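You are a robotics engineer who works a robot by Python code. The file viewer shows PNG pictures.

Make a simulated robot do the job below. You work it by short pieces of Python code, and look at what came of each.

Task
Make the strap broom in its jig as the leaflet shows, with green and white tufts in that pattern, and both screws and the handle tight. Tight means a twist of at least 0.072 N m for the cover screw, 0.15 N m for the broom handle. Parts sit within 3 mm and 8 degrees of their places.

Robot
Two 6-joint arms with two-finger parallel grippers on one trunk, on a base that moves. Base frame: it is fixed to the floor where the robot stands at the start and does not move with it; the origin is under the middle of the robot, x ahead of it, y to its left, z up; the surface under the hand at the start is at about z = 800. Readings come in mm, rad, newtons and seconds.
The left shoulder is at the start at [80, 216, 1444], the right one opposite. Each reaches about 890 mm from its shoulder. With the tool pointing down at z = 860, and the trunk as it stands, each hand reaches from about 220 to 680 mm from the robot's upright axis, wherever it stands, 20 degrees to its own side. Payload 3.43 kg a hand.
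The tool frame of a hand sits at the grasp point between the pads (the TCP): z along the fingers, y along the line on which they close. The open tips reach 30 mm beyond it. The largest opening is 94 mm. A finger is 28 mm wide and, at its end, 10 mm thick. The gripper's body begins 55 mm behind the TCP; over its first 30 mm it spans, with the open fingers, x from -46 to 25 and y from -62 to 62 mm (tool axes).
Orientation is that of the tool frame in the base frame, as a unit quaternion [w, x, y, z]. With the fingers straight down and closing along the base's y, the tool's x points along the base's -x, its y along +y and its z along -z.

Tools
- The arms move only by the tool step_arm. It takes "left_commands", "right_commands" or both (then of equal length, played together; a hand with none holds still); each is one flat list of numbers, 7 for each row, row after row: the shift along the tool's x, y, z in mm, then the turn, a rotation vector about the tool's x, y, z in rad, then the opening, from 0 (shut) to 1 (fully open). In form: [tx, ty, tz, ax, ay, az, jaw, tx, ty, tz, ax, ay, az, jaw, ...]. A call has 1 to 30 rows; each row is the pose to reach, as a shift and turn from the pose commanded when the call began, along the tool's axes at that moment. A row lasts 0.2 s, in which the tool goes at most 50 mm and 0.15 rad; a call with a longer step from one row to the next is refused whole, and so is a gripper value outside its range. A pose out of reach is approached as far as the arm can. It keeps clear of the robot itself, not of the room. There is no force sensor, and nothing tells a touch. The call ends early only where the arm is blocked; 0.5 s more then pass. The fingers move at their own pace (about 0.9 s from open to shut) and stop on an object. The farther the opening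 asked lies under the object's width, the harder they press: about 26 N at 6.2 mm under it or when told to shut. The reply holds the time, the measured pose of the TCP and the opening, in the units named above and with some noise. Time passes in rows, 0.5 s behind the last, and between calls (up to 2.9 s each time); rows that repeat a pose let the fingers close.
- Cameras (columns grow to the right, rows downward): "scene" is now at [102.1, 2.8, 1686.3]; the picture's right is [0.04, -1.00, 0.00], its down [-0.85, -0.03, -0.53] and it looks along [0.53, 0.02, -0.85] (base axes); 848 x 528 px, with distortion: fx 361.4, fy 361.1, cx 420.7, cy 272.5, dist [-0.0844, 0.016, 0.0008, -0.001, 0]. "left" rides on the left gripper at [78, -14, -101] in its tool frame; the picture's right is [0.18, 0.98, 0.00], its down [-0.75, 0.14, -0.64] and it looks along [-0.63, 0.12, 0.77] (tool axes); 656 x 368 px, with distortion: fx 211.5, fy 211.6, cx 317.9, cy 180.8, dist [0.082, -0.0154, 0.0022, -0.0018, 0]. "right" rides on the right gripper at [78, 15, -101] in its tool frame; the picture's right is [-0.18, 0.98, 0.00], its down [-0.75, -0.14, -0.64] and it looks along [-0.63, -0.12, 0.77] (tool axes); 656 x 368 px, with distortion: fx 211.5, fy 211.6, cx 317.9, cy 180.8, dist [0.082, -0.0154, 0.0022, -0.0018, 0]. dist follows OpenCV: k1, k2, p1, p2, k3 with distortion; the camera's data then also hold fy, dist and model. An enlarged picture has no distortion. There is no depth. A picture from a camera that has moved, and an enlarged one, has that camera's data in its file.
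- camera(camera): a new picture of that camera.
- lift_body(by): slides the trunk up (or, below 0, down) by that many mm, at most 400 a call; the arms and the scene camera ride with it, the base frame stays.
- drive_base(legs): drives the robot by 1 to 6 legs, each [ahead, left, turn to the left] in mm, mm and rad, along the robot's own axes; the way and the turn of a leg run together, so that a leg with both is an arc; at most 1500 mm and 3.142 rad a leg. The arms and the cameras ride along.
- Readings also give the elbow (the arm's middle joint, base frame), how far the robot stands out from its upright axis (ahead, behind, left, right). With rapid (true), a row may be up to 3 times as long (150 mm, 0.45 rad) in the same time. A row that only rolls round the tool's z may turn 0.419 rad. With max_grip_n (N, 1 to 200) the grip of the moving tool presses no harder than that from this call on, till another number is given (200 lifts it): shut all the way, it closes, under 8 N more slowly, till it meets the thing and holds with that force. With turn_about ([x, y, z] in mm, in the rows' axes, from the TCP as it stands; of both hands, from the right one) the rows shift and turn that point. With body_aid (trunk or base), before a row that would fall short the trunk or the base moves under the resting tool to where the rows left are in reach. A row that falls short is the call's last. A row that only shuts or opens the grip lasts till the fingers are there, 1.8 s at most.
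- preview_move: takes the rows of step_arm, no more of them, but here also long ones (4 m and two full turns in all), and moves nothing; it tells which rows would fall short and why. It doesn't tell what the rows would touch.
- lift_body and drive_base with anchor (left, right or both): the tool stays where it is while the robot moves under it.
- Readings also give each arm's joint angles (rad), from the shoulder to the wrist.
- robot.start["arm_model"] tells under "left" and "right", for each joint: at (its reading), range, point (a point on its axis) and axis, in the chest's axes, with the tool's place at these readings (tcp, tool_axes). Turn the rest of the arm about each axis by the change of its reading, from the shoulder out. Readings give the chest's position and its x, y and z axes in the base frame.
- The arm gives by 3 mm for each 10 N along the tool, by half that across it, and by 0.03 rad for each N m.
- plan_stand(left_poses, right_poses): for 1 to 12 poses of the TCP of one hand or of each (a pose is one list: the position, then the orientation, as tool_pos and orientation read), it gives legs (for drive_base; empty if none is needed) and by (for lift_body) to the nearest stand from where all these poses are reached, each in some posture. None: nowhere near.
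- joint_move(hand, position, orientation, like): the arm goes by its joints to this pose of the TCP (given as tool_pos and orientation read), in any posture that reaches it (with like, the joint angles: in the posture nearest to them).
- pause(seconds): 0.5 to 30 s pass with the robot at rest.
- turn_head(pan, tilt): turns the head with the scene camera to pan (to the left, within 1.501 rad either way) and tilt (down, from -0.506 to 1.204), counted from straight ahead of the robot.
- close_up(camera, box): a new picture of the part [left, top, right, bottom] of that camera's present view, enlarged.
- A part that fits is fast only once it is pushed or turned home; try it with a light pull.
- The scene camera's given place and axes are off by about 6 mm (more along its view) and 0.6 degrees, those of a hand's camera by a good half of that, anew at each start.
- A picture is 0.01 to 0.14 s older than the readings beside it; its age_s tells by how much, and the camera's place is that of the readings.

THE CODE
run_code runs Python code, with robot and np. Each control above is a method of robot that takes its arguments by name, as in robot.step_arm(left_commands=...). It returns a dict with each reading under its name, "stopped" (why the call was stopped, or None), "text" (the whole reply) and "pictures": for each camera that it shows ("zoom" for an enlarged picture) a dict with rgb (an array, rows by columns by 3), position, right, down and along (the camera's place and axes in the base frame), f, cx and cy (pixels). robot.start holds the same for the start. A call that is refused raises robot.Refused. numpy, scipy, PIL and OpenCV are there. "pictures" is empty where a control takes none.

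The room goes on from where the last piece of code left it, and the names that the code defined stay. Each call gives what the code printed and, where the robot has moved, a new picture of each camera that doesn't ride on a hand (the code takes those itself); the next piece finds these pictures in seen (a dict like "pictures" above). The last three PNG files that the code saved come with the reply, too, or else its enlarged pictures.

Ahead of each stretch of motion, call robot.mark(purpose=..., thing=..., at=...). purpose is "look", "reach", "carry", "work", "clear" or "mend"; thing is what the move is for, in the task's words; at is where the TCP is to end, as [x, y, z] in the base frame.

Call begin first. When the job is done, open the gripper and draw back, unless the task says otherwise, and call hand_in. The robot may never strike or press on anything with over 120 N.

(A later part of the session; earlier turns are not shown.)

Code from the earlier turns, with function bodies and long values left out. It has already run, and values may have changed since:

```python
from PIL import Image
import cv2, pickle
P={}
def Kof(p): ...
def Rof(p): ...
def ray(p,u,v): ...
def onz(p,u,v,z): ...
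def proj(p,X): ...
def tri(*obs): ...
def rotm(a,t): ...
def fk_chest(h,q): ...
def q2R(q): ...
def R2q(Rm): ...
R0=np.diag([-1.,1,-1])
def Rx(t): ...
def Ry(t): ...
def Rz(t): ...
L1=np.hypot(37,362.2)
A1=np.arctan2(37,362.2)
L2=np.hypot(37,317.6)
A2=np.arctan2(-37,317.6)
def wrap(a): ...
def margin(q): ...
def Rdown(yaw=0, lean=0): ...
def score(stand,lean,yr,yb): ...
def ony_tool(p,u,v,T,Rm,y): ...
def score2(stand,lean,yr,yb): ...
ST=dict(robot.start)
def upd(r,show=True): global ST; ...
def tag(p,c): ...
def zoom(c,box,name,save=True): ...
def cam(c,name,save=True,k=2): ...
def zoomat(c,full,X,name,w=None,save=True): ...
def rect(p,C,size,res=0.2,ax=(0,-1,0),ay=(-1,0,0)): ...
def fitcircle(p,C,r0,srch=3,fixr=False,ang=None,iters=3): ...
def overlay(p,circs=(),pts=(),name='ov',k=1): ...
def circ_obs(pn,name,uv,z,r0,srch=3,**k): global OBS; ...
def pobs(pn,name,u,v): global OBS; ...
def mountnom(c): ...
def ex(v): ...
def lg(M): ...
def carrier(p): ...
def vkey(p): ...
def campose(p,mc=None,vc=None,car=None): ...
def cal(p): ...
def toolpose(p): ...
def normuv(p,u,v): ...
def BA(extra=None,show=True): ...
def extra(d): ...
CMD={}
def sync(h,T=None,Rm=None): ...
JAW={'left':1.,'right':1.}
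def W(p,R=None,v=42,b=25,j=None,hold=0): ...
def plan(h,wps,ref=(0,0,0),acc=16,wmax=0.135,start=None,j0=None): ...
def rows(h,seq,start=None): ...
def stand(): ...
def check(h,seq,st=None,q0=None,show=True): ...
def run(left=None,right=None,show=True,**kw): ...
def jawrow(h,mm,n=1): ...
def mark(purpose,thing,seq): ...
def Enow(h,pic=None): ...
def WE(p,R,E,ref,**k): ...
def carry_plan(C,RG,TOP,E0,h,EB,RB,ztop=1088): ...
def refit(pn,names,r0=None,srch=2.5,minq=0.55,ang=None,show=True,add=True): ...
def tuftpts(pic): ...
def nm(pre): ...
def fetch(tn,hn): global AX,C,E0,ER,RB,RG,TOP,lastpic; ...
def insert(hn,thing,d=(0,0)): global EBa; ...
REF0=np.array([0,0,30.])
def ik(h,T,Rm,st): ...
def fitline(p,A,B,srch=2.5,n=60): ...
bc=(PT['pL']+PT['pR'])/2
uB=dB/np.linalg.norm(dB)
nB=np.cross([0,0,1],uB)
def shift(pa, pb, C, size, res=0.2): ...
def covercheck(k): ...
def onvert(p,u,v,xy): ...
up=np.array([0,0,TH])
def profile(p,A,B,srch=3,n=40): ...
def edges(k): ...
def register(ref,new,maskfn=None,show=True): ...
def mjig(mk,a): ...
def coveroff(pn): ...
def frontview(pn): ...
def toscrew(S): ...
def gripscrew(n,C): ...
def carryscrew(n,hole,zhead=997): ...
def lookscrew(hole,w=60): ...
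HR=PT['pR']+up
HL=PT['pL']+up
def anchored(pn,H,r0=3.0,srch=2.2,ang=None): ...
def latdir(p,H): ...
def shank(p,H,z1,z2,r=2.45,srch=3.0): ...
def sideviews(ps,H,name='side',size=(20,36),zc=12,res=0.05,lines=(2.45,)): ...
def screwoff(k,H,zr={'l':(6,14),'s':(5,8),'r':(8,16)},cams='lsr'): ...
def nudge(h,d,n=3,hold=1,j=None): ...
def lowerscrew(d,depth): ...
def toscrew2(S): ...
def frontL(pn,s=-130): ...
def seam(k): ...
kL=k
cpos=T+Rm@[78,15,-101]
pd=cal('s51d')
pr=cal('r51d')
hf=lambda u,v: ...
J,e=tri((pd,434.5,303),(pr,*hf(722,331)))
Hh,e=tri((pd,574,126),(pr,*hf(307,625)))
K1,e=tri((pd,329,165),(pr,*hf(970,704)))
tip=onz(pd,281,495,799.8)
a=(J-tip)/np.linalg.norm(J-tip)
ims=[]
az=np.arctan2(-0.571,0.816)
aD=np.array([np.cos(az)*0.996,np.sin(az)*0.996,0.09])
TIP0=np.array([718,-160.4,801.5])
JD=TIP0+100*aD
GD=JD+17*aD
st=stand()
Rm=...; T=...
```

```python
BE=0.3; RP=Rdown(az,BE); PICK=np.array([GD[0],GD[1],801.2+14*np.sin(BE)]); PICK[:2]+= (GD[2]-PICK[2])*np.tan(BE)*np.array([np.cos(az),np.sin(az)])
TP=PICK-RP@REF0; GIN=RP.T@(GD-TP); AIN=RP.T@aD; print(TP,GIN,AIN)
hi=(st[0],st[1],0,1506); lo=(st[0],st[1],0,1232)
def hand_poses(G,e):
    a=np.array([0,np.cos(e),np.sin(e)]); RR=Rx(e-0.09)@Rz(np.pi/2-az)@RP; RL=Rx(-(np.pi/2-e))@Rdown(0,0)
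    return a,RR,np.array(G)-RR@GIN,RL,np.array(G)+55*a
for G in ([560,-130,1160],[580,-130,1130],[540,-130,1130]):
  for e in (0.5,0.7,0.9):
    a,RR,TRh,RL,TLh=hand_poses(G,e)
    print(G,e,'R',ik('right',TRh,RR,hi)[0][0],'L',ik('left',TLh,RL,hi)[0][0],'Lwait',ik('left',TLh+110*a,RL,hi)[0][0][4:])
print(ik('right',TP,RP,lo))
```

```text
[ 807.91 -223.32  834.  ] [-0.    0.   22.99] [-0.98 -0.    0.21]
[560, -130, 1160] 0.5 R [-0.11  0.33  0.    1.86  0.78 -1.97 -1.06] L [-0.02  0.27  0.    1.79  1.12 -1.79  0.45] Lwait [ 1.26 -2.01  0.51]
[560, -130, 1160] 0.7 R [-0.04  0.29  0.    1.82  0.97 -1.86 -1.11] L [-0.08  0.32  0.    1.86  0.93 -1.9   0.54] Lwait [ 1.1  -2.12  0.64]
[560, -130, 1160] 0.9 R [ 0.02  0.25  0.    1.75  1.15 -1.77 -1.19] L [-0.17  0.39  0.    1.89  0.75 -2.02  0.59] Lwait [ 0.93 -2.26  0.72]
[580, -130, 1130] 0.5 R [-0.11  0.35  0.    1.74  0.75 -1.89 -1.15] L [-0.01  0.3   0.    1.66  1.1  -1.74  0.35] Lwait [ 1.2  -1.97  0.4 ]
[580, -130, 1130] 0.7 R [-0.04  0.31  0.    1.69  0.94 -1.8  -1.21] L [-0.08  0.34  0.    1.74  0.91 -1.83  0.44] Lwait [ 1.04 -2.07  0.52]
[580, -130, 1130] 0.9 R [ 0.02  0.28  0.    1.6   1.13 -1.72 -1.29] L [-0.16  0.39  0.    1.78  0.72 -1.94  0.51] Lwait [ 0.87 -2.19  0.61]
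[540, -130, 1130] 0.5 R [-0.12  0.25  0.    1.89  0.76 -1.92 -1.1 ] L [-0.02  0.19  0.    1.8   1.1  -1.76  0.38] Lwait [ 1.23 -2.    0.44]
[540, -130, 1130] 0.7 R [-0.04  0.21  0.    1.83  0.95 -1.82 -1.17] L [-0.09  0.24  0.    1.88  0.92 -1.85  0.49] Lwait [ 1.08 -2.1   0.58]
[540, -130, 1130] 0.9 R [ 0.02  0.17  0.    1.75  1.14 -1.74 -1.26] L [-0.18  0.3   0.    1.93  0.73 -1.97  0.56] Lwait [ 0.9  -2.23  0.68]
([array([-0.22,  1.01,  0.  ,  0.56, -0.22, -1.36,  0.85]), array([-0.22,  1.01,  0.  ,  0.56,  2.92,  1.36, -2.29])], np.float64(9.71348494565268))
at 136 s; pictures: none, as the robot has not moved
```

```python
GH=np.array([590,-125,1125.]); EH=0.5
aH,RRh,TRh,RLh,TLh=hand_poses(GH,EH)
TW_=np.array([560,50,1205.]); RW=Rz(0.4)@Rx(-0.1)@RLh
print(ik('left',TW_,RW,hi)[0][0],ik('left',TLh+70*aH,RLh,hi)[0][0],ik('left',TLh,RLh,hi)[0][0])
T0,Rc=CMD['left']
sl=plan('left',[W(T0+[0,0,45],v=22,b=15),W([640,130,1130],Rc@ex(0.5*lg(Rc.T@RW)),v=44,b=70),W(TW_,RW,v=44,j=48)])
DZ=272
ERr=Enow('right','r'+kL); print(ERr)
sr_=plan('right',[WE(TP+[0,0,DZ+62],RP,ERr,(0,0,0),v=30,j=42)])
check('left',sl);check('right',sr_)
print(robot.preview_move(left_commands=rows('left',sl),right_commands=rows('right',sr_+[sr_[-1]]*(len(sl)-len(sr_))))['text'])
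# clearance of the right hand on its way down
def handpts(open_=42):
    pts=[]
    def box(x,y,z,n=7):
        g=np.stack(np.meshgrid(np.linspace(*x,n),np.linspace(*y,n),np.linspace(*z,n)),-1).reshape(-1,3); pts.append(g)
    for s in (-1,1):
        box((-14,14),(s*open_/2,s*(open_/2+10)),(5,30)); box((-14,14),(s*open_/2,s*(open_/2+18)),(-55,5))
    box((-25,25),(-50,50),(-120,-55)); box((-52,-25),(-25,25),(-125,-75)); box((60,100),(-5,35),(-122,-80)); box((-40,40),(-40,40),(-250,-120))
    return np.vstack(pts)
def clear(T,Rm,open_=42):
    X=T+handpts(open_)@Rm.T; out={}
    def dbox(c,u,hs):
        n=np.cross([0,0,1],u); L=np.abs((X-c)@np.array([u,n,[0,0,1]]).T)-hs; return float(np.linalg.norm(np.maximum(L,0),axis=1).min())
    out['jig']=dbox(np.r_[bc[:2],880],uB,[160,36,90]); out['board']=dbox(np.array([819,-174,862])-200*uB+100*nB,uB,[200,100,6])
    e=np.array([981-835,-6,1134-868.]); sh_=np.array([835,-177,868])+np.linspace(0,1,60)[:,None,None]*e-np.linspace(0,200,50)[None,:,None]*uB
    from scipy.spatial import cKDTree
    out['sheet']=float(cKDTree(sh_.reshape(-1,3)).query(X)[0].min()); out['table']=float(X[:,2].min()-798.5)
    return {k:round(v,1) for k,v in out.items()}
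for dz in (0,20,40,62,120): print(dz,clear(TP+[0,0,dz],RP))
print('left low',clear(TW_-[0,0,DZ],RW,48))
```

```text
[ 0.32  0.13  0.    1.98  1.19 -1.71  0.53] [ 0.13  0.36  0.    1.66  1.16 -1.88  0.35] [-0.    0.32  0.    1.61  1.1  -1.74  0.32]
[-2.11  3.02 -0.06 -1.67  0.75 -6.19]
left 20 rows; reach margin 35.6 joint margins [ 1.54  1.29  9.    0.58  1.67 -0.08  1.25] max jump 0.16 end q [ 0.32  0.14  0.    1.99  1.19 -1.71  0.54]
right 11 rows; reach margin 24.7 joint margins [1.66 1.16 9.   0.72 2.65 0.14 2.21] max jump 0.15 end q [-0.21  1.    0.    0.76 -0.22 -1.55  0.8 ]
left hand would fall short: row 8, 9, 10, 11, 12, 13, 14, 15, 16, 17, 18, 19, 20 (row 8: joint 5 at its end (1 is at the shoulder); short by 5.0 mm and 0.035 rad; another posture of the arm reaches the last pose; with body_aid the robot looks for a place from which the rows are in reach)
0 {'jig': 11.2, 'board': 7.8, 'sheet': 10.8, 'table': 2.7}
20 {'jig': 11.2, 'board': 7.9, 'sheet': 14.5, 'table': 22.7}
40 {'jig': 11.2, 'board': 10.4, 'sheet': 14.5, 'table': 42.7}
62 {'jig': 14.3, 'board': 20.1, 'sheet': 20.6, 'table': 64.7}
120 {'jig': 38.0, 'board': 57.2, 'sheet': 38.5, 'table': 122.7}
left low {'jig': 63.5, 'board': 252.6, 'sheet': 268.6, 'table': 91.5}
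at 136 s; pictures: scene
```

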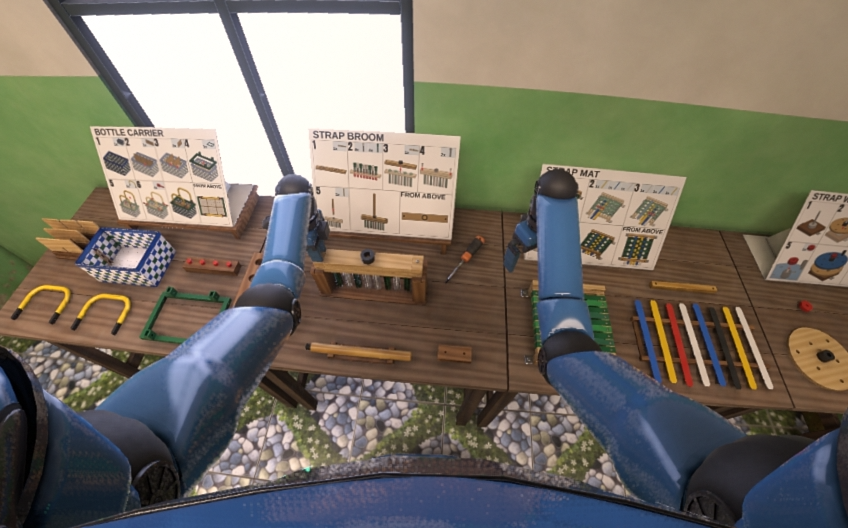

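```python
def fk(h,q,st):
    sg=1 if h=='left' else -1; a=sg*q[0]; s=q[1]+q[3]
    r=L1*np.sin(q[1]+A1)+L2*np.sin(s+A2); z=-L1*np.cos(q[1]+A1)-L2*np.cos(s+A2)
    Rm=Rz(a)@Ry(-s)@Rz(sg*q[4])@Ry(-q[5])@Rz(sg*q[6])@R0
    T=np.array([79.7+r*np.cos(a),sg*215.6+r*np.sin(a),z])+205*Rm[:,2]; B=Rz(st[2])
    return B@T+[st[0],st[1],st[3]],B@Rm
def qof(h,T,Rm,st=None,like=None):
    s,m=ik(h,T,Rm,st or stand()); like=np.array(ST[h+'_joint angles']) if like is None else like
    return min(s,key=lambda a:np.abs(a-like)[:6].sum())
def jway(h,A,B,n=6,st=None,ref=(0,0,0),v=44,j=None,b=200,like=None):
    st=st or stand(); qa=qof(h,*A,st,like); qb=qof(h,*B,st,qa); out=[]
    for t in np.linspace(0,1,n+1)[1:]:
        T,Rm=fk(h,qa+t*(qb-qa),st); out.append(W(T+Rm@np.array(ref,float),Rm,v=v,b=200 if t<1 else b,j=j if t==1 else None))
    return out
q=qof('left',*CMD['left']); print(fk('left',q,stand())[0]-CMD['left'][0]); q=qof('right',*CMD['right']); print(fk('right',q,stand())[0]-CMD['right'][0],lg(fk('right',q,stand())[1].T@CMD['right'][1]))
A=(T0+[0,0,45],Rc)
sl=plan('left',[W(A[0],v=22,b=15)]+jway('left',A,(TW_,RW),j=48))
m,_=check('left',sl); print([ (s[0]+s[1]@REF0).round() for s in sl[:10]])
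t=robot.preview_move(left_commands=rows('left',sl),right_commands=rows('right',sr_+[sr_[-1]]*(len(sl)-len(sr_))))['text']; print(t)
if m>5 and 'every row' in t:
    mark('reach','screwdriver',sr_); run(left=sl,right=sr_)
    cam('scene','s81',False); zoomat('scene',P['s81'],bc+up,'s81b')
```

```text
[0. 0. 0.]
[ 0. -0.  0.] [-0.  0.  0.]
left 21 rows; reach margin 35.6 joint margins [1.54 1.29 9.   0.58 1.67 0.28 1.25] max jump 0.14 end q [ 0.32  0.14  0.    1.99  1.19 -1.71  0.54]
[array([698., 182., 967.]), array([698., 182., 988.]), array([ 697.,  176., 1004.]), array([ 696.,  167., 1008.]), array([ 694.,  158., 1011.]), array([ 692.,  149., 1015.]), array([ 690.,  140., 1020.]), array([ 687.,  131., 1026.]), array([ 683.,  122., 1033.]), array([ 678.,  112., 1042.])]
every row is in reach
t 140.3 left [ 559.4   53.3 1206.1] err [-0.6  3.3  1.1] rot mrad [ 1.29 -1.36  2.08] w 48.1 q [ 0.33  0.13  0.    1.99  1.19 -1.72  0.54] cz 1503.9
t 140.3 right [ 808.1 -222.3 1170.4] err [-1.92  4.04  2.34] rot mrad [-6.97 -6.88 -2.02] w 41.9 q [-0.22  0.99  0.    0.79 -0.22 -1.57  0.8 ] cz 1503.9
at 140 s; pictures: scene, s81b.png
```

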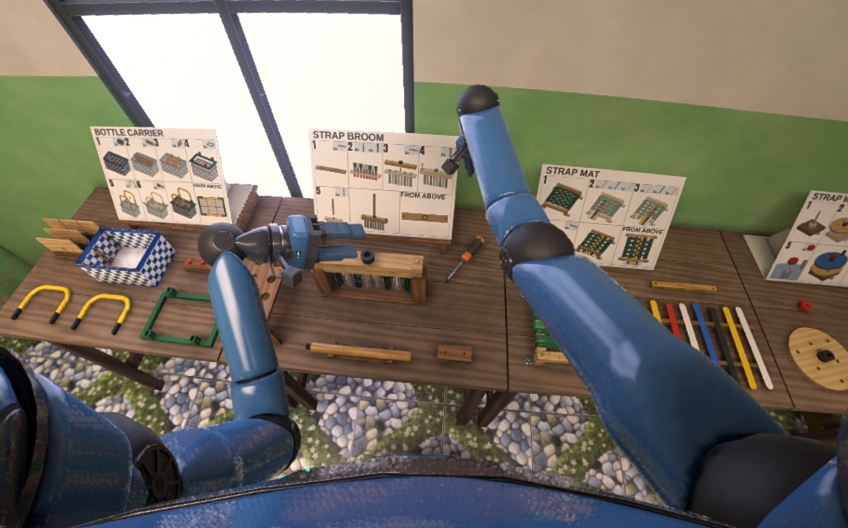

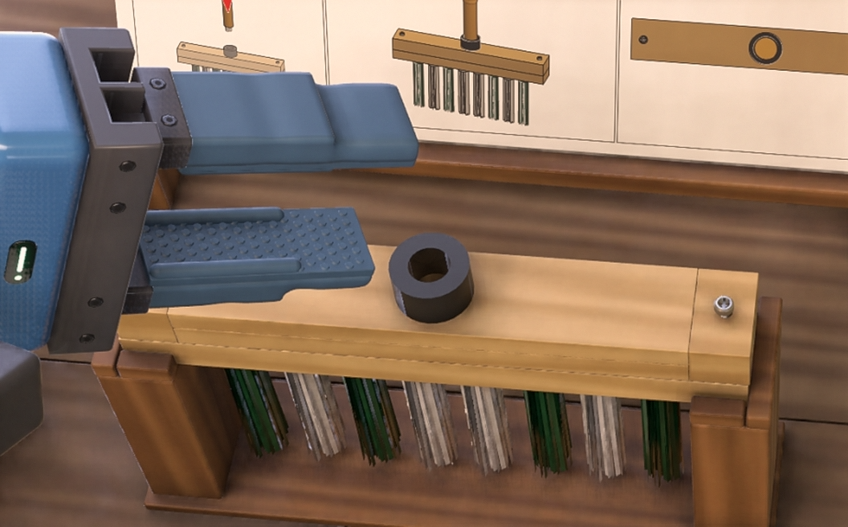

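```python
def body(dz):
    r=robot.lift_body(by=dz); upd(r,False)
    for h in CMD: CMD[h][0]=CMD[h][0]+[0,0,dz]
    print(r['stopped'],r['chest position'],[(h,Enow(h)) for h in CMD])
robot.mark(purpose='reach',thing='screwdriver',at=[float(x) for x in TP+[0,0,62]]); body(-DZ)
cam('right','r82'); zoomat('right',P['r82'],JD+20*aD,'r82d',w=220,save=False)
overlay(cal('r82d'),[],[TIP0,JD,GD,JD+100*aD,[819,-174,868]]+[JD+s*aD+t*np.array([0.571,0.816,0]) for s,t in ((10,13),(10,-13),(60,16),(60,-16))],name='r82d',k=2); print(Enow('right','r82'))
```

```text
None [50.2, -109.9, 1233.9] [('left', array([-0.5 ,  3.3 ,  1.9 ,  1.29, -1.36,  2.08])), ('right', array([-2.22,  5.74,  2.44, -5.09, -7.47, -1.73]))]
[-2.23  5.71  2.5  -5.47 -6.79 -1.35]
at 144 s; pictures: scene, r82.png, r82d.png
```

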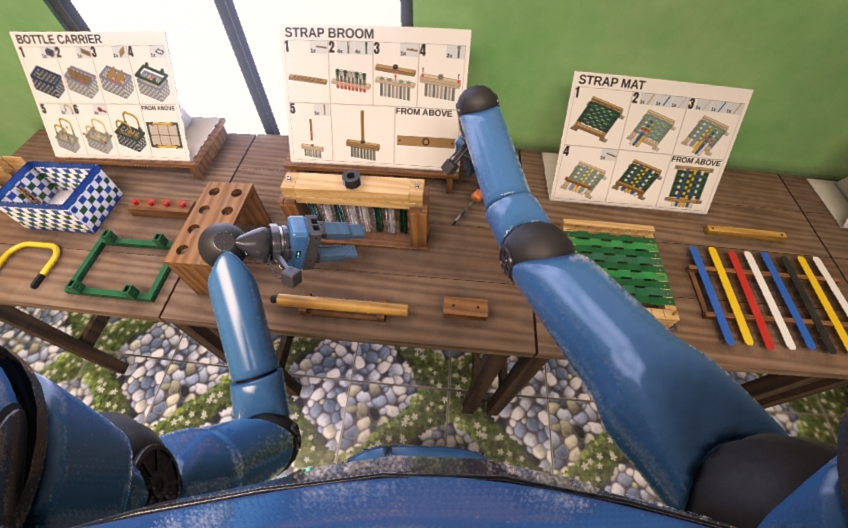

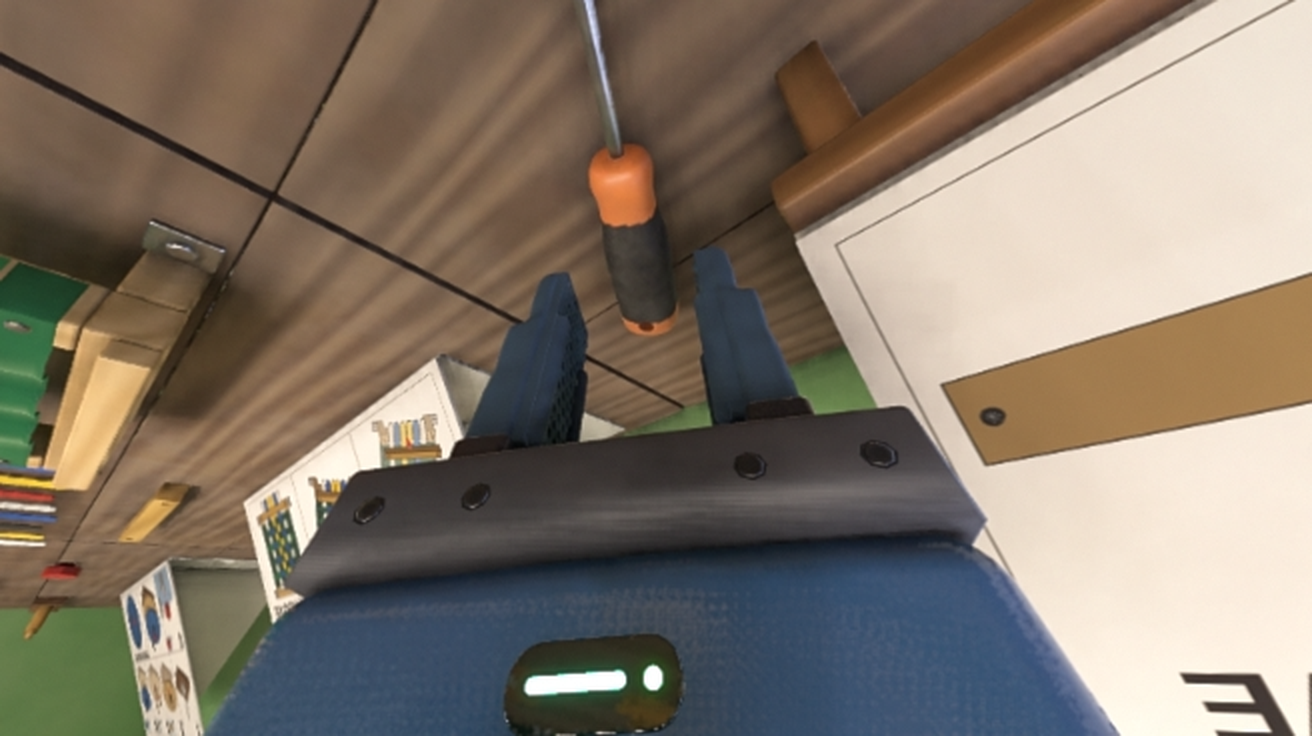

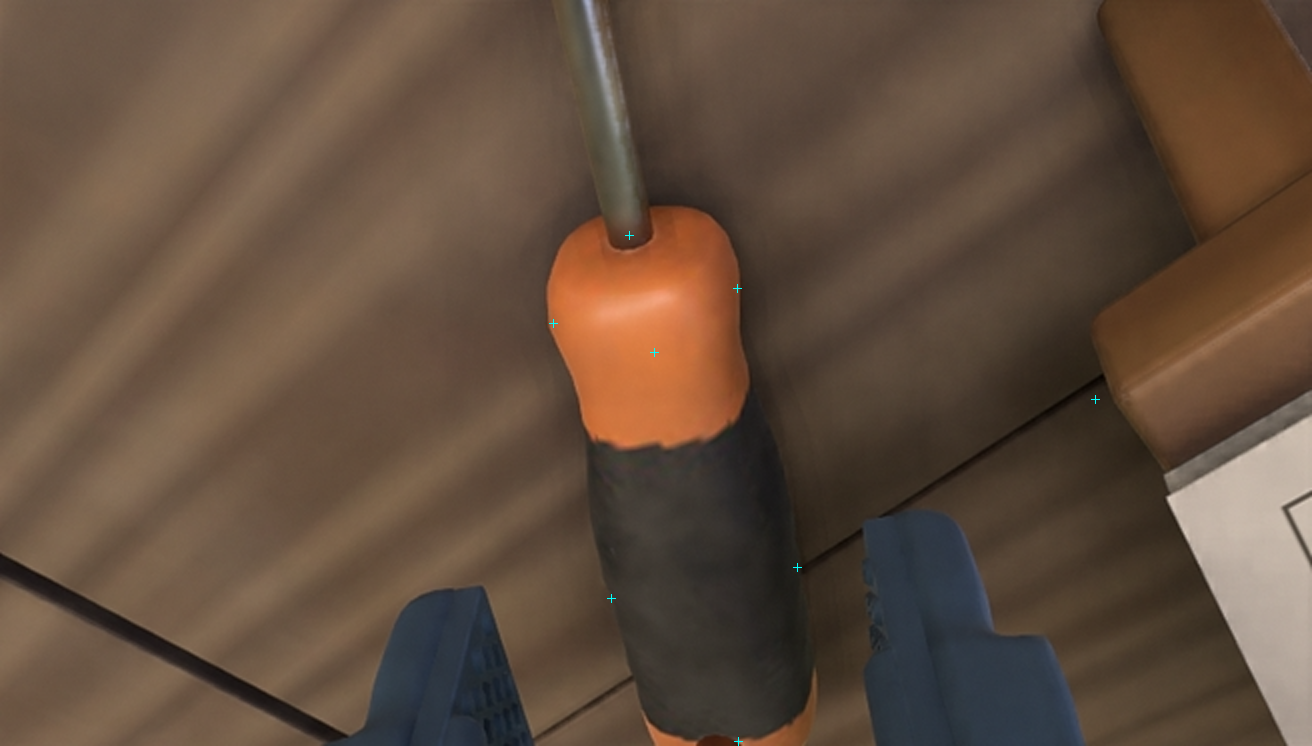

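```python
EP=Enow('right','r82'); EP[2]=3.0
seq=plan('right',[WE(TP+[0,0,40],RP,EP,(0,0,0),v=20,b=5),WE(TP,RP,EP,(0,0,0),v=14)]); seq+=[(seq[-1][0],seq[-1][1],0.)]
m,_=check('right',seq); assert m>3
mark('reach','screwdriver',seq); run(right=seq); CPICK=[CMD['right'][0].copy(),CMD['right'][1].copy()]
cam('right','r83'); zoomat('right',P['r83'],JD+10*aD,'r83d',w=260,save=False); TPa,RPa=toolpose('r83'); print(TPa-TP,Enow('right','r83'))
overlay(cal('r83d'),[],[JD-50*aD,JD,GD]+[JD+s*aD+t*np.array([0.571,0.816,0]) for s,t in ((10,13),(10,-13),(60,16),(60,-16))],name='r83d',k=2);
```

```text
right 7 rows; reach margin 6.3 joint margins [1.66 1.13 9.   0.46 2.65 0.48 2.16] max jump 0.06 end q [-0.2   1.03  0.    0.49 -0.22 -1.32  0.84]
t 146.8 right [ 808.9 -225.5  833. ] err [-1.24  3.53  2.  ] rot mrad [-1.15 -0.85 -4.86] w 27.1 q [-0.21  1.01  0.    0.53 -0.22 -1.35  0.85] cz 1233.9
[ 0.9  -1.91 -1.13] [-1.33  3.8   1.87 -1.48 -0.78 -4.99]
at 147 s; pictures: scene, r83.png, r83d.png
```

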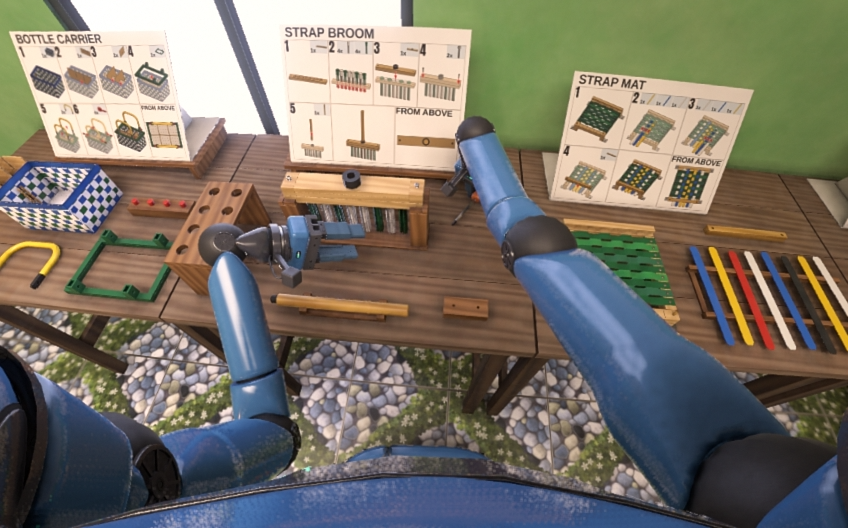

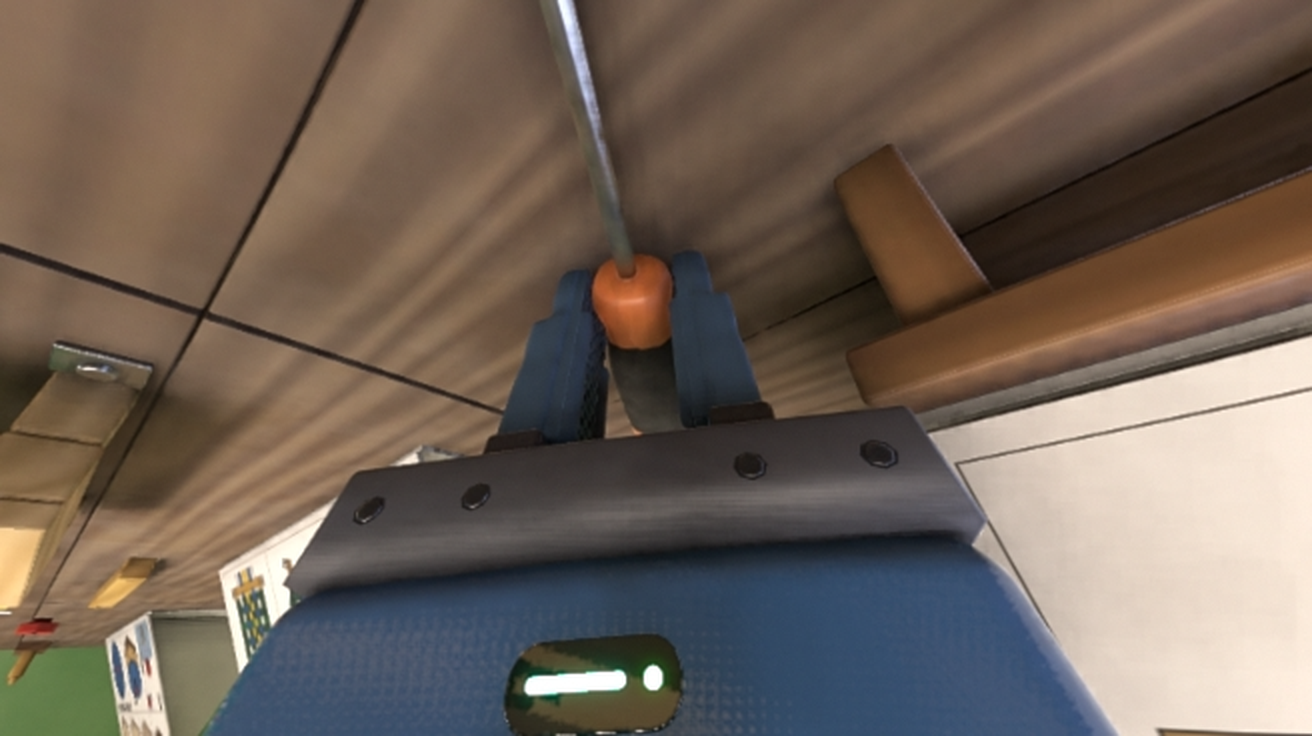

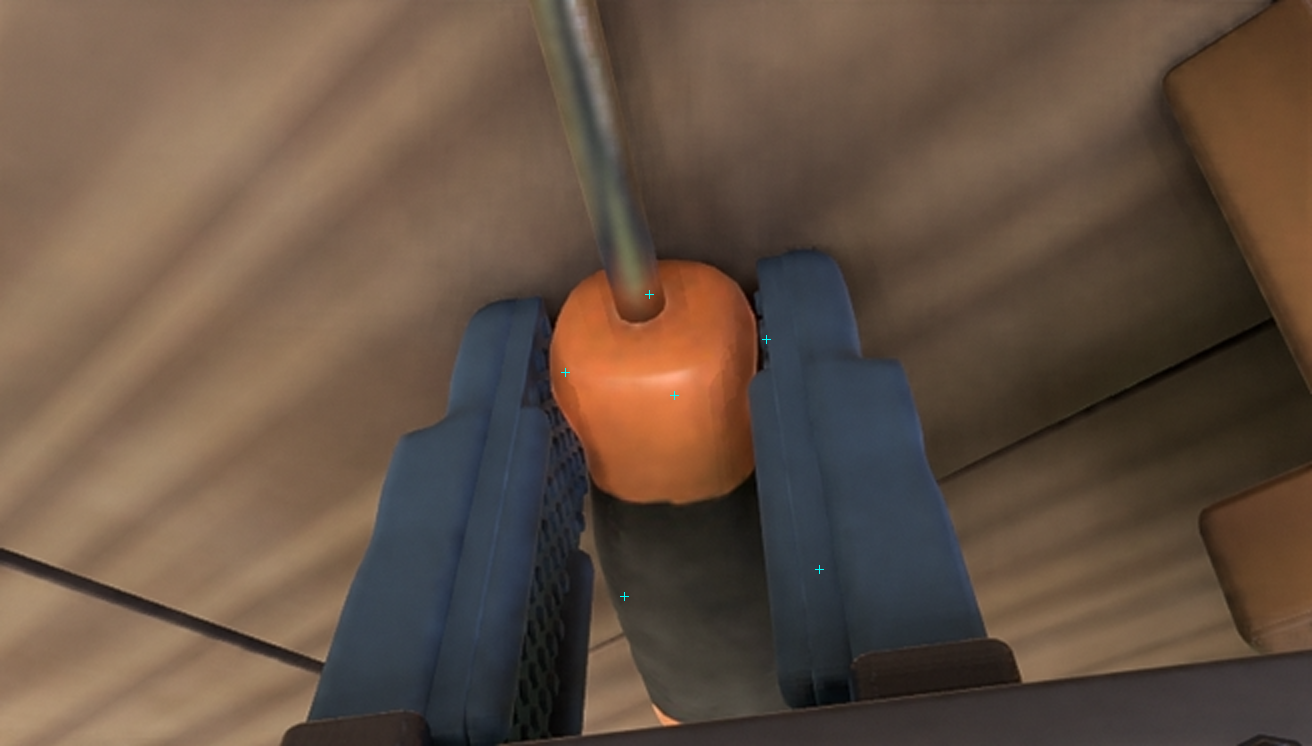

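```python
robot.mark(purpose='carry',thing='screwdriver',at=[float(x) for x in TP+[0,0,DZ]]); body(DZ+1)
cam('right','r84',False); T,Rm=toolpose('r84'); JIN=RPa.T@(JD-TPa); AIN=RPa.T@aD; JIN[1]=0
zoomat('right',P['r84'],T+Rm@(JIN+10*AIN),'r84d',w=260,save=False)
overlay(cal('r84d'),[],[T+Rm@(JIN+s*AIN+[0,t,0]) for s,t in ((-40,0),(0,0),(10,13),(10,-13),(60,16),(60,-16))],name='r84d',k=2); print(JIN,AIN,ST['right_width'])
```

```text
None [51.5, -110.1, 1502.8] [('left', array([ 0.3 ,  1.5 ,  0.  ,  1.29, -1.36,  2.08])), ('right', array([-0.44,  3.03,  0.4 , -3.04, -0.25, -5.14]))]
[17.92  0.   17.96] [-0.98  0.    0.2 ] 27.1
at 151 s; pictures: scene, r84d.png
```

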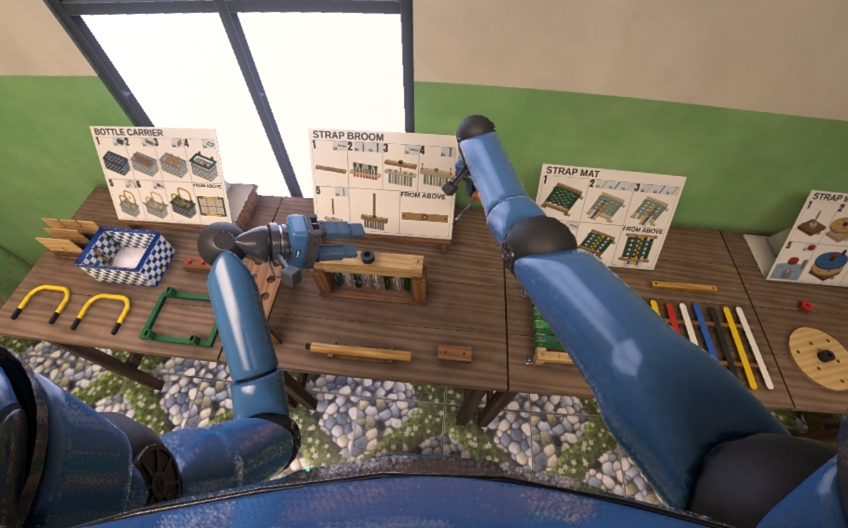

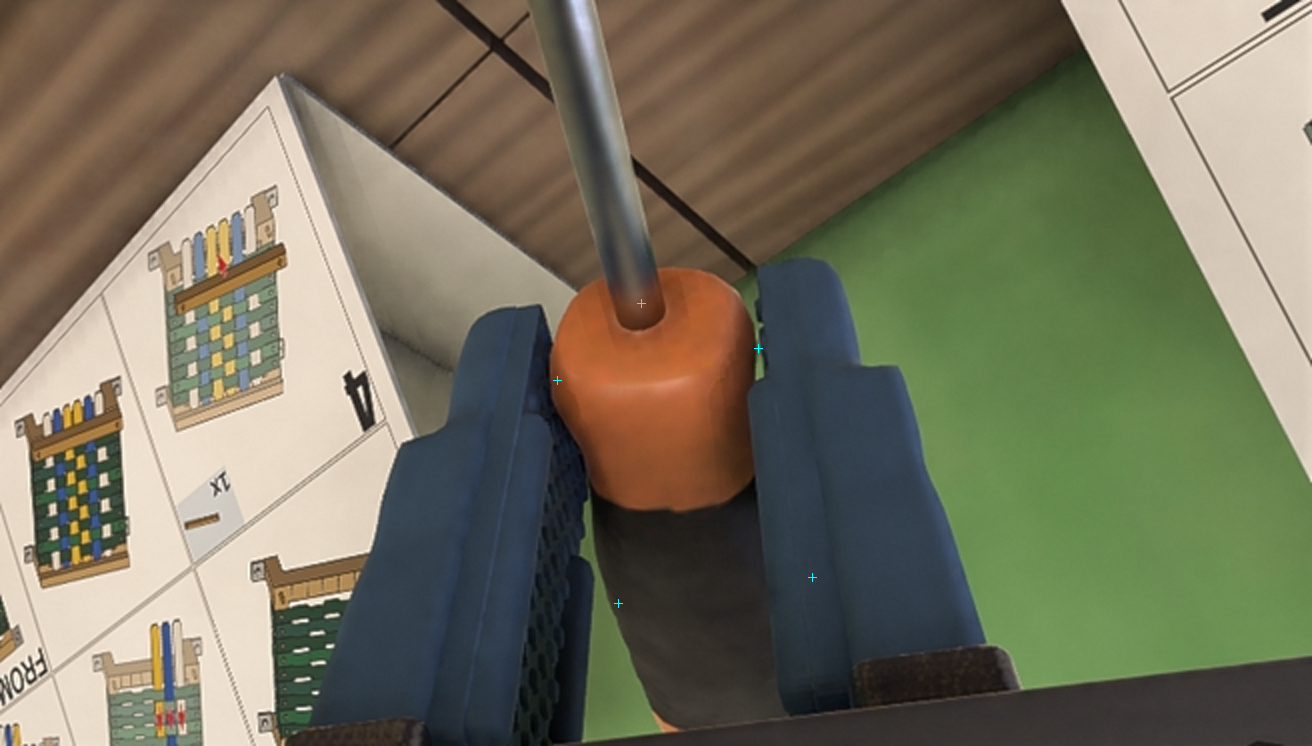

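```python
ELh=np.array([-0.5,2.8,0.8,0,-1,1]); ERh=np.array([-1,3,0.5,-2,-1,-3])
def cmdpose(T,Rm,E): return np.array(T)-E[:3],ex(-E[3:]/1000)@Rm
JH=TRh+RRh@JIN; aHa=RRh@AIN; print(JH,aHa,aH)
TLh=JH+72*aHa
sr_=plan('right',jway('right',CMD['right'],cmdpose(TRh,RRh,ERh)))
Lpre=cmdpose(TLh+92*aHa,RLh,ELh); Lfin=cmdpose(TLh,RLh,ELh)
s2=plan('left',[W(Lpre[0],Lpre[1],v=12,b=12),W(Lfin[0],Lfin[1],v=22)])
# time the left hand so that it passes the handle's end only after the right hand has arrived
iend=next(i for i,s in enumerate(s2) if (s[0]-Lfin[0])@aHa<80); pad=max(len(sr_)+1-iend,0)
sl=[(CMD['left'][0],CMD['left'][1],JAW['left'])]*pad+s2; print(len(sr_),len(sl),iend)
m1,_=check('left',sl);m2,_=check('right',sr_)
srp=sr_+[sr_[-1]]*(len(sl)-len(sr_))
print([round(float(np.linalg.norm((r_[0]+r_[1]@(JIN+100*AIN))-(l_[0]+l_[1]@REF0)))) for r_,l_ in zip(srp,sl)])
t=robot.preview_move(left_commands=rows('left',sl),right_commands=rows('right',srp))['text']; print(t)
```

```text
[ 590.   -141.87 1117.13] [-0.    0.87  0.49] [0.   0.88 0.48]
19 25 6
left 25 rows; reach margin 159.4 joint margins [1.55 1.29 9.   0.57 1.67 0.1  2.46] max jump 0.06 end q [-0.02  0.32  0.    1.61  1.09 -1.73  0.33]
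right 19 rows; reach margin 10.9 joint margins [1.67 1.17 9.   0.54 2.11 0.13 1.84] max jump 0.14 end q [-0.11  0.37  0.    1.69  0.75 -1.88 -1.16]
[444, 434, 421, 406, 389, 370, 350, 329, 306, 282, 257, 231, 204, 178, 148, 113, 81, 56, 43, 29, 9, 12, 32, 51, 58]
every row is in reach
at 151 s; pictures: scene
```

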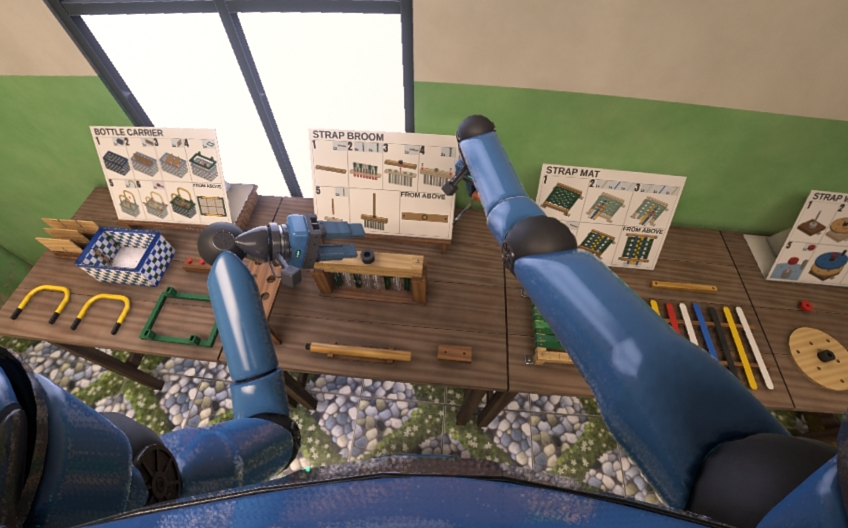

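```python
mark('carry','screwdriver',srp); run(left=sl,right=srp)
cam('left','l85');cam('right','r85');cam('scene','s85',False); zoomat('scene',P['s85'],JH+20*aHa,'s85d',w=160)
print(Enow('left','l85'),Enow('right','r85'))
```

```text
t 156.3 left [ 589.3  -80.  1154.3] err [-0.94  1.74  2.98] rot mrad [-4.21 -2.4   6.48] w 48.1 q [-0.01  0.32  0.    1.62  1.1  -1.73  0.33] cz 1503.7
t 156.3 right [ 589.5 -140.3 1141.6] err [-1.5   2.69 -0.34] rot mrad [-2.74 -0.66  0.14] w 27.1 q [-0.12  0.37  0.    1.7   0.74 -1.87 -1.15] cz 1503.7
[-0.96  1.86  2.77 -4.05 -2.73  5.17] [-1.52  3.   -0.29 -3.25 -1.4  -0.53]
at 156 s; pictures: scene, l85.png, r85.png, s85d.png
```

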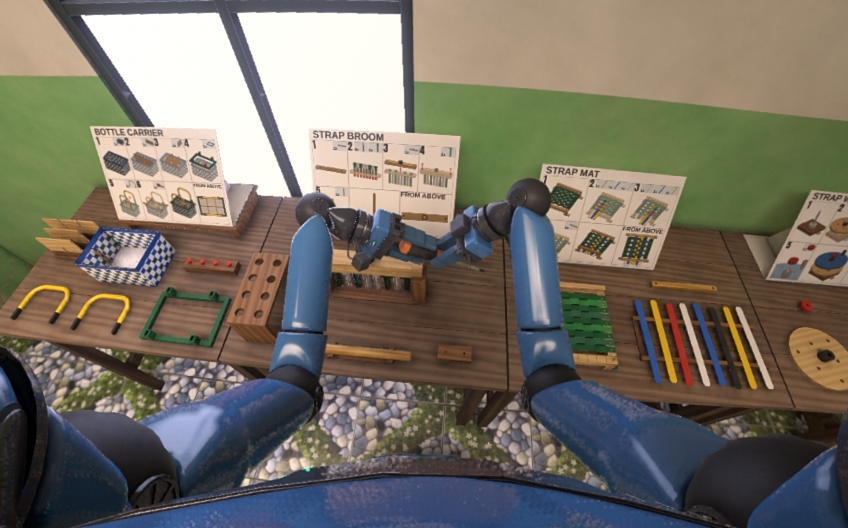

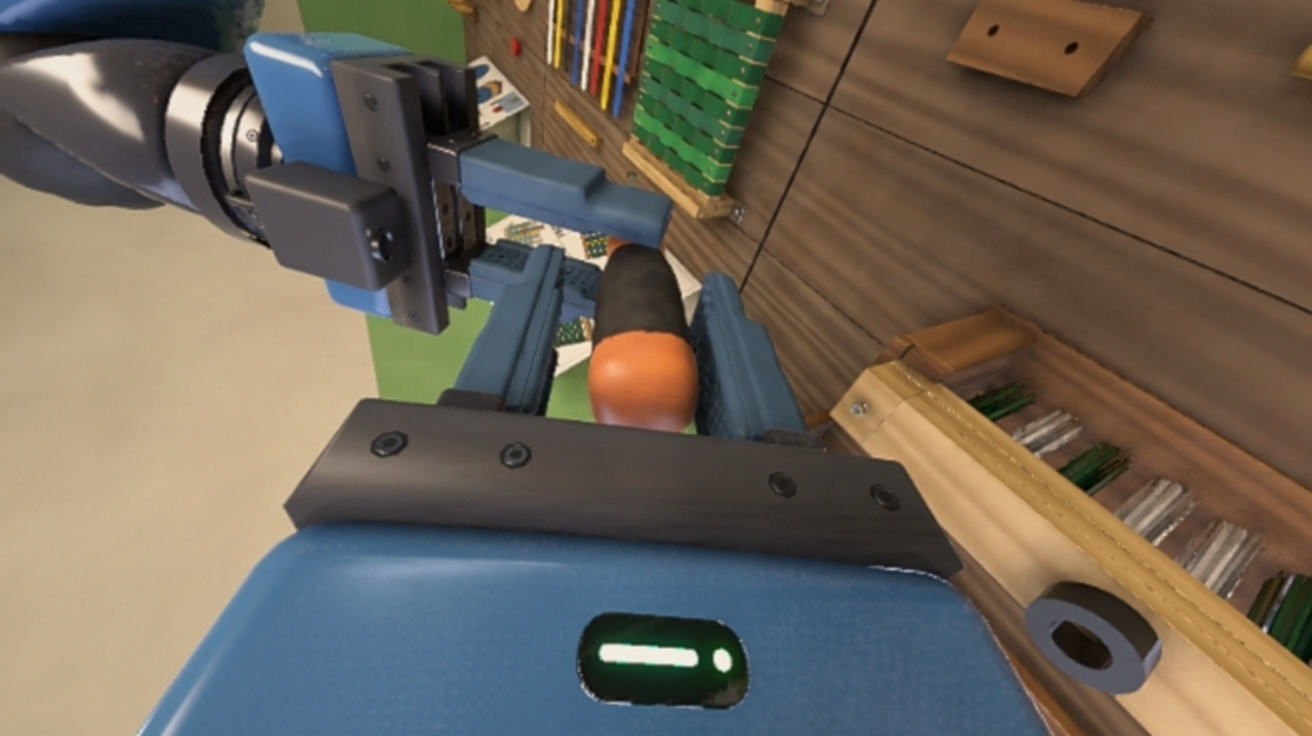

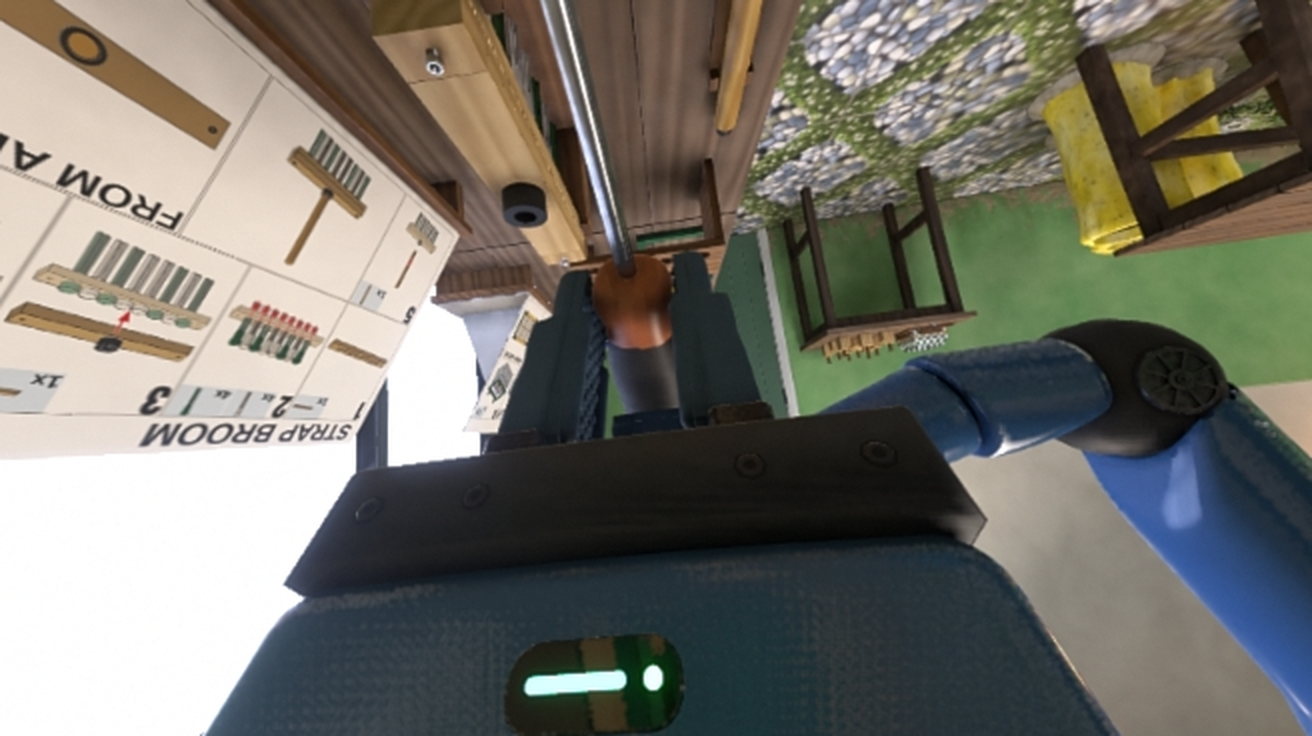

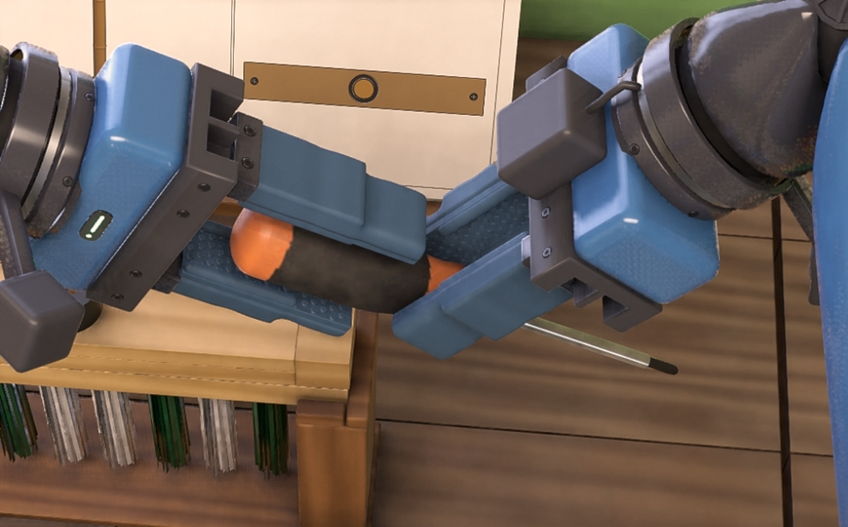

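```python
TLa,RLa=toolpose('l85'); TRa,RRa=toolpose('r85')
zoomat('left',P['l85'],TLa+RLa@[0,0,5],'l85d',w=220,save=False); zoomat('right',P['r85'],TRa+RRa@(JIN+10*AIN),'r85d',w=260,save=False); zoom('right',[200,0,420,124],'r85e',save=False)
def axisview(p,O,zdir,z0,z1,half=25,res=0.15,ticks=(16,),marks=()):
    v=O+zdir*(z0+z1)/2-p['position']; lat=np.cross(zdir,v); lat/=np.linalg.norm(lat)
    im=rect(p,O+zdir*(z0+z1)/2,(z1-z0,2*half),res,ax=zdir,ay=lat).copy(); h,w=im.shape[:2]
    for t in (0,)+tuple(ticks)+tuple(-t for t in ticks): im[int(round(h/2+t/res)),::6]=(0,255,255) if t==0 else (255,0,0)
    for z in range(int(np.ceil(z0/10))*10,int(z1),10):
        x=int((z-z0)/res); im[:8,x]=(0,255,255); cv2.putText(im,str(z),(x+2,14),0,0.35,(0,255,255),1)
    for X in marks:
        o=p['position']; d=X-o; nn=np.cross(zdir,lat); Y=o+d*((O-o)@nn)/(d@nn)
        cv2.drawMarker(im,(int(round(((Y-O)@zdir-z0)/res)),int(round(h/2+(Y-O)@lat/res))),(255,255,0),cv2.MARKER_CROSS,9,1)
    return im,lat
Jl=RLa.T@(TRa+RRa@JIN-TLa); Al=RLa.T@RRa@AIN; print('by readings: junction',Jl,'dir',-Al*1000)
mk=[TLa+RLa@[sx*14,sy*24.05,30] for sx in (-1,1) for sy in (-1,1)]+[TLa+RLa@[sx*14,sy*34,30] for sx in (-1,1) for sy in (-1,1)]
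ims=[]
for pn in ('l85d','s85d','r85d'):
    im,lat=axisview(cal(pn),TLa,RLa[:,2],-40,180,half=28,res=0.17,ticks=(16,3),marks=mk); print(pn,RLa.T@lat); ims.append(im)
Image.fromarray(np.vstack(ims)).save('ax.png')
```

```text
by readings: junction [ 0.11  3.68 72.51] dir [  -1.48   10.14 1000.01]
l85d [-0.16 -0.99 -0.  ]
s85d [-0.78 -0.63 -0.  ]
r85d [-0.99 -0.14 -0.  ]
at 156 s; pictures: ax.png
```

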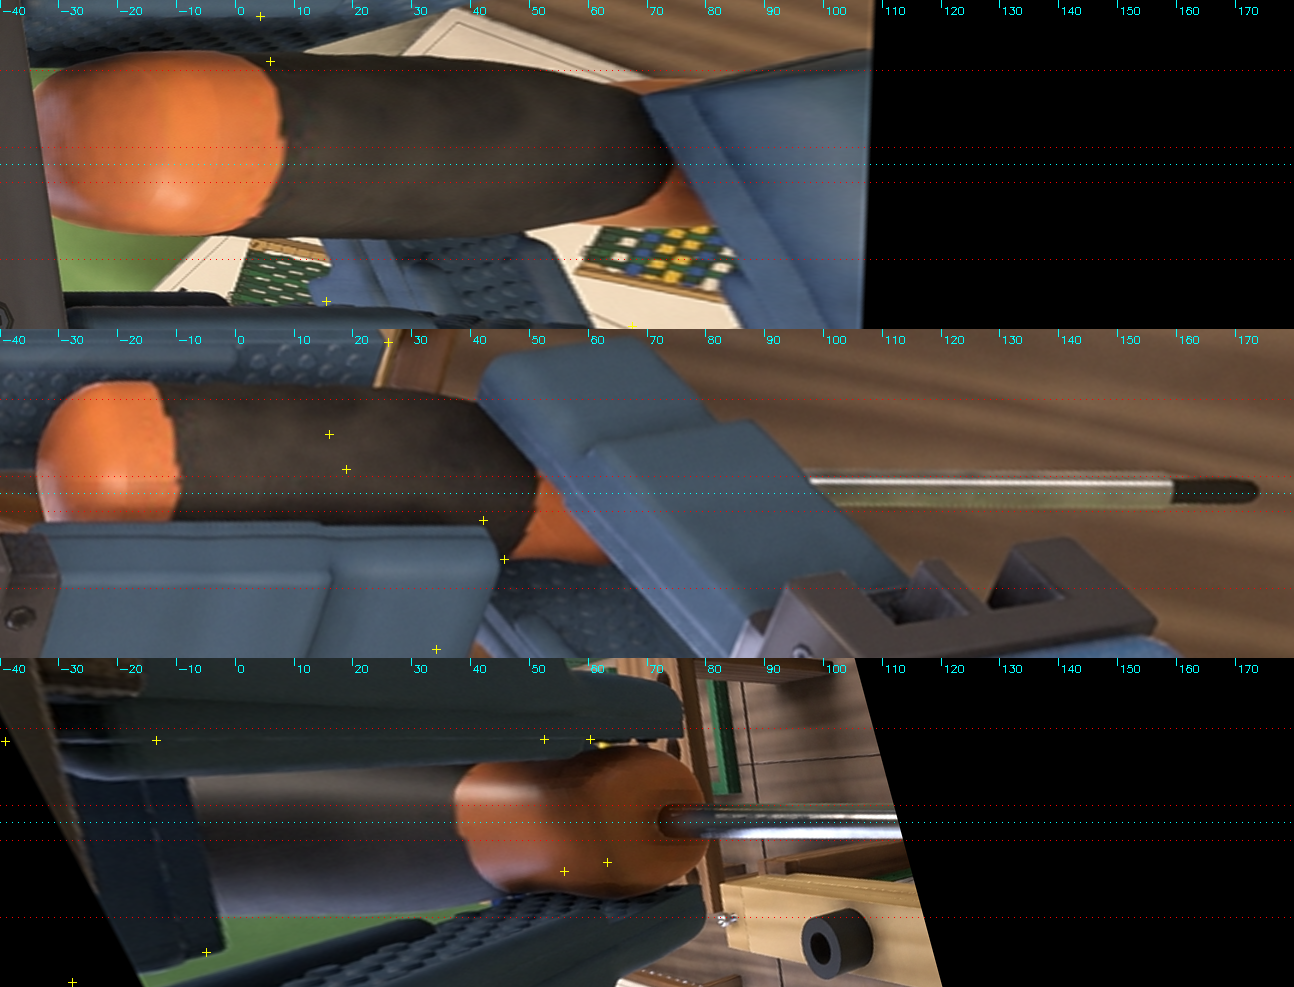

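```python
T0,Rc=CMD['left']; T1=T0+Rc@[0,3.3,0]; R1=Rc@Rx(0.016)
seq=[(T0+0.6*(T1-T0),Rc@Rx(0.01),40/94),(T1,R1,38/94),(T1,R1,38/94)]
mark('reach','screwdriver',seq); run(left=seq)
def drvlook(k,zs=(-40,180),cams='lsr',w=None):
    cam('left','l'+k,False);cam('right','r'+k,False);cam('scene','s'+k,False)
    TLa,RLa=toolpose('l'+k); ims=[]; o=ST['left_width']/2
    mk=[TLa+RLa@[sx*14,sy*o,30] for sx in (-1,1) for sy in (-1,1)]
    for c,full,wd,zc in (('l','left',220,20),('s','scene',170,60),('r','right',300,70)):
        if c not in cams: continue
        zoomat(full,P[c+k],TLa+RLa@[0,0,zc],c+k+'d',w=wd,save=False)
        im,lat=axisview(cal(c+k+'d'),TLa,RLa[:,2],*zs,half=25,res=0.17,ticks=(16,3),marks=mk); print(c,RLa.T@lat); ims.append(im)
    Image.fromarray(np.vstack(ims)).save('ax.png')
drvlook('86')
```

```text
t 157.0 left [ 590.4  -77.2 1149.1] err [0.16 2.96 0.68] rot mrad [ 4.59 -1.68  3.74] w 38.3 q [-0.    0.32  0.    1.61  1.11 -1.73  0.32] cz 1503.7
l [-0.16 -0.99  0.  ]
s [-0.78 -0.63  0.  ]
r [-0.99 -0.14 -0.  ]
at 157 s; pictures: scene, ax.png
```

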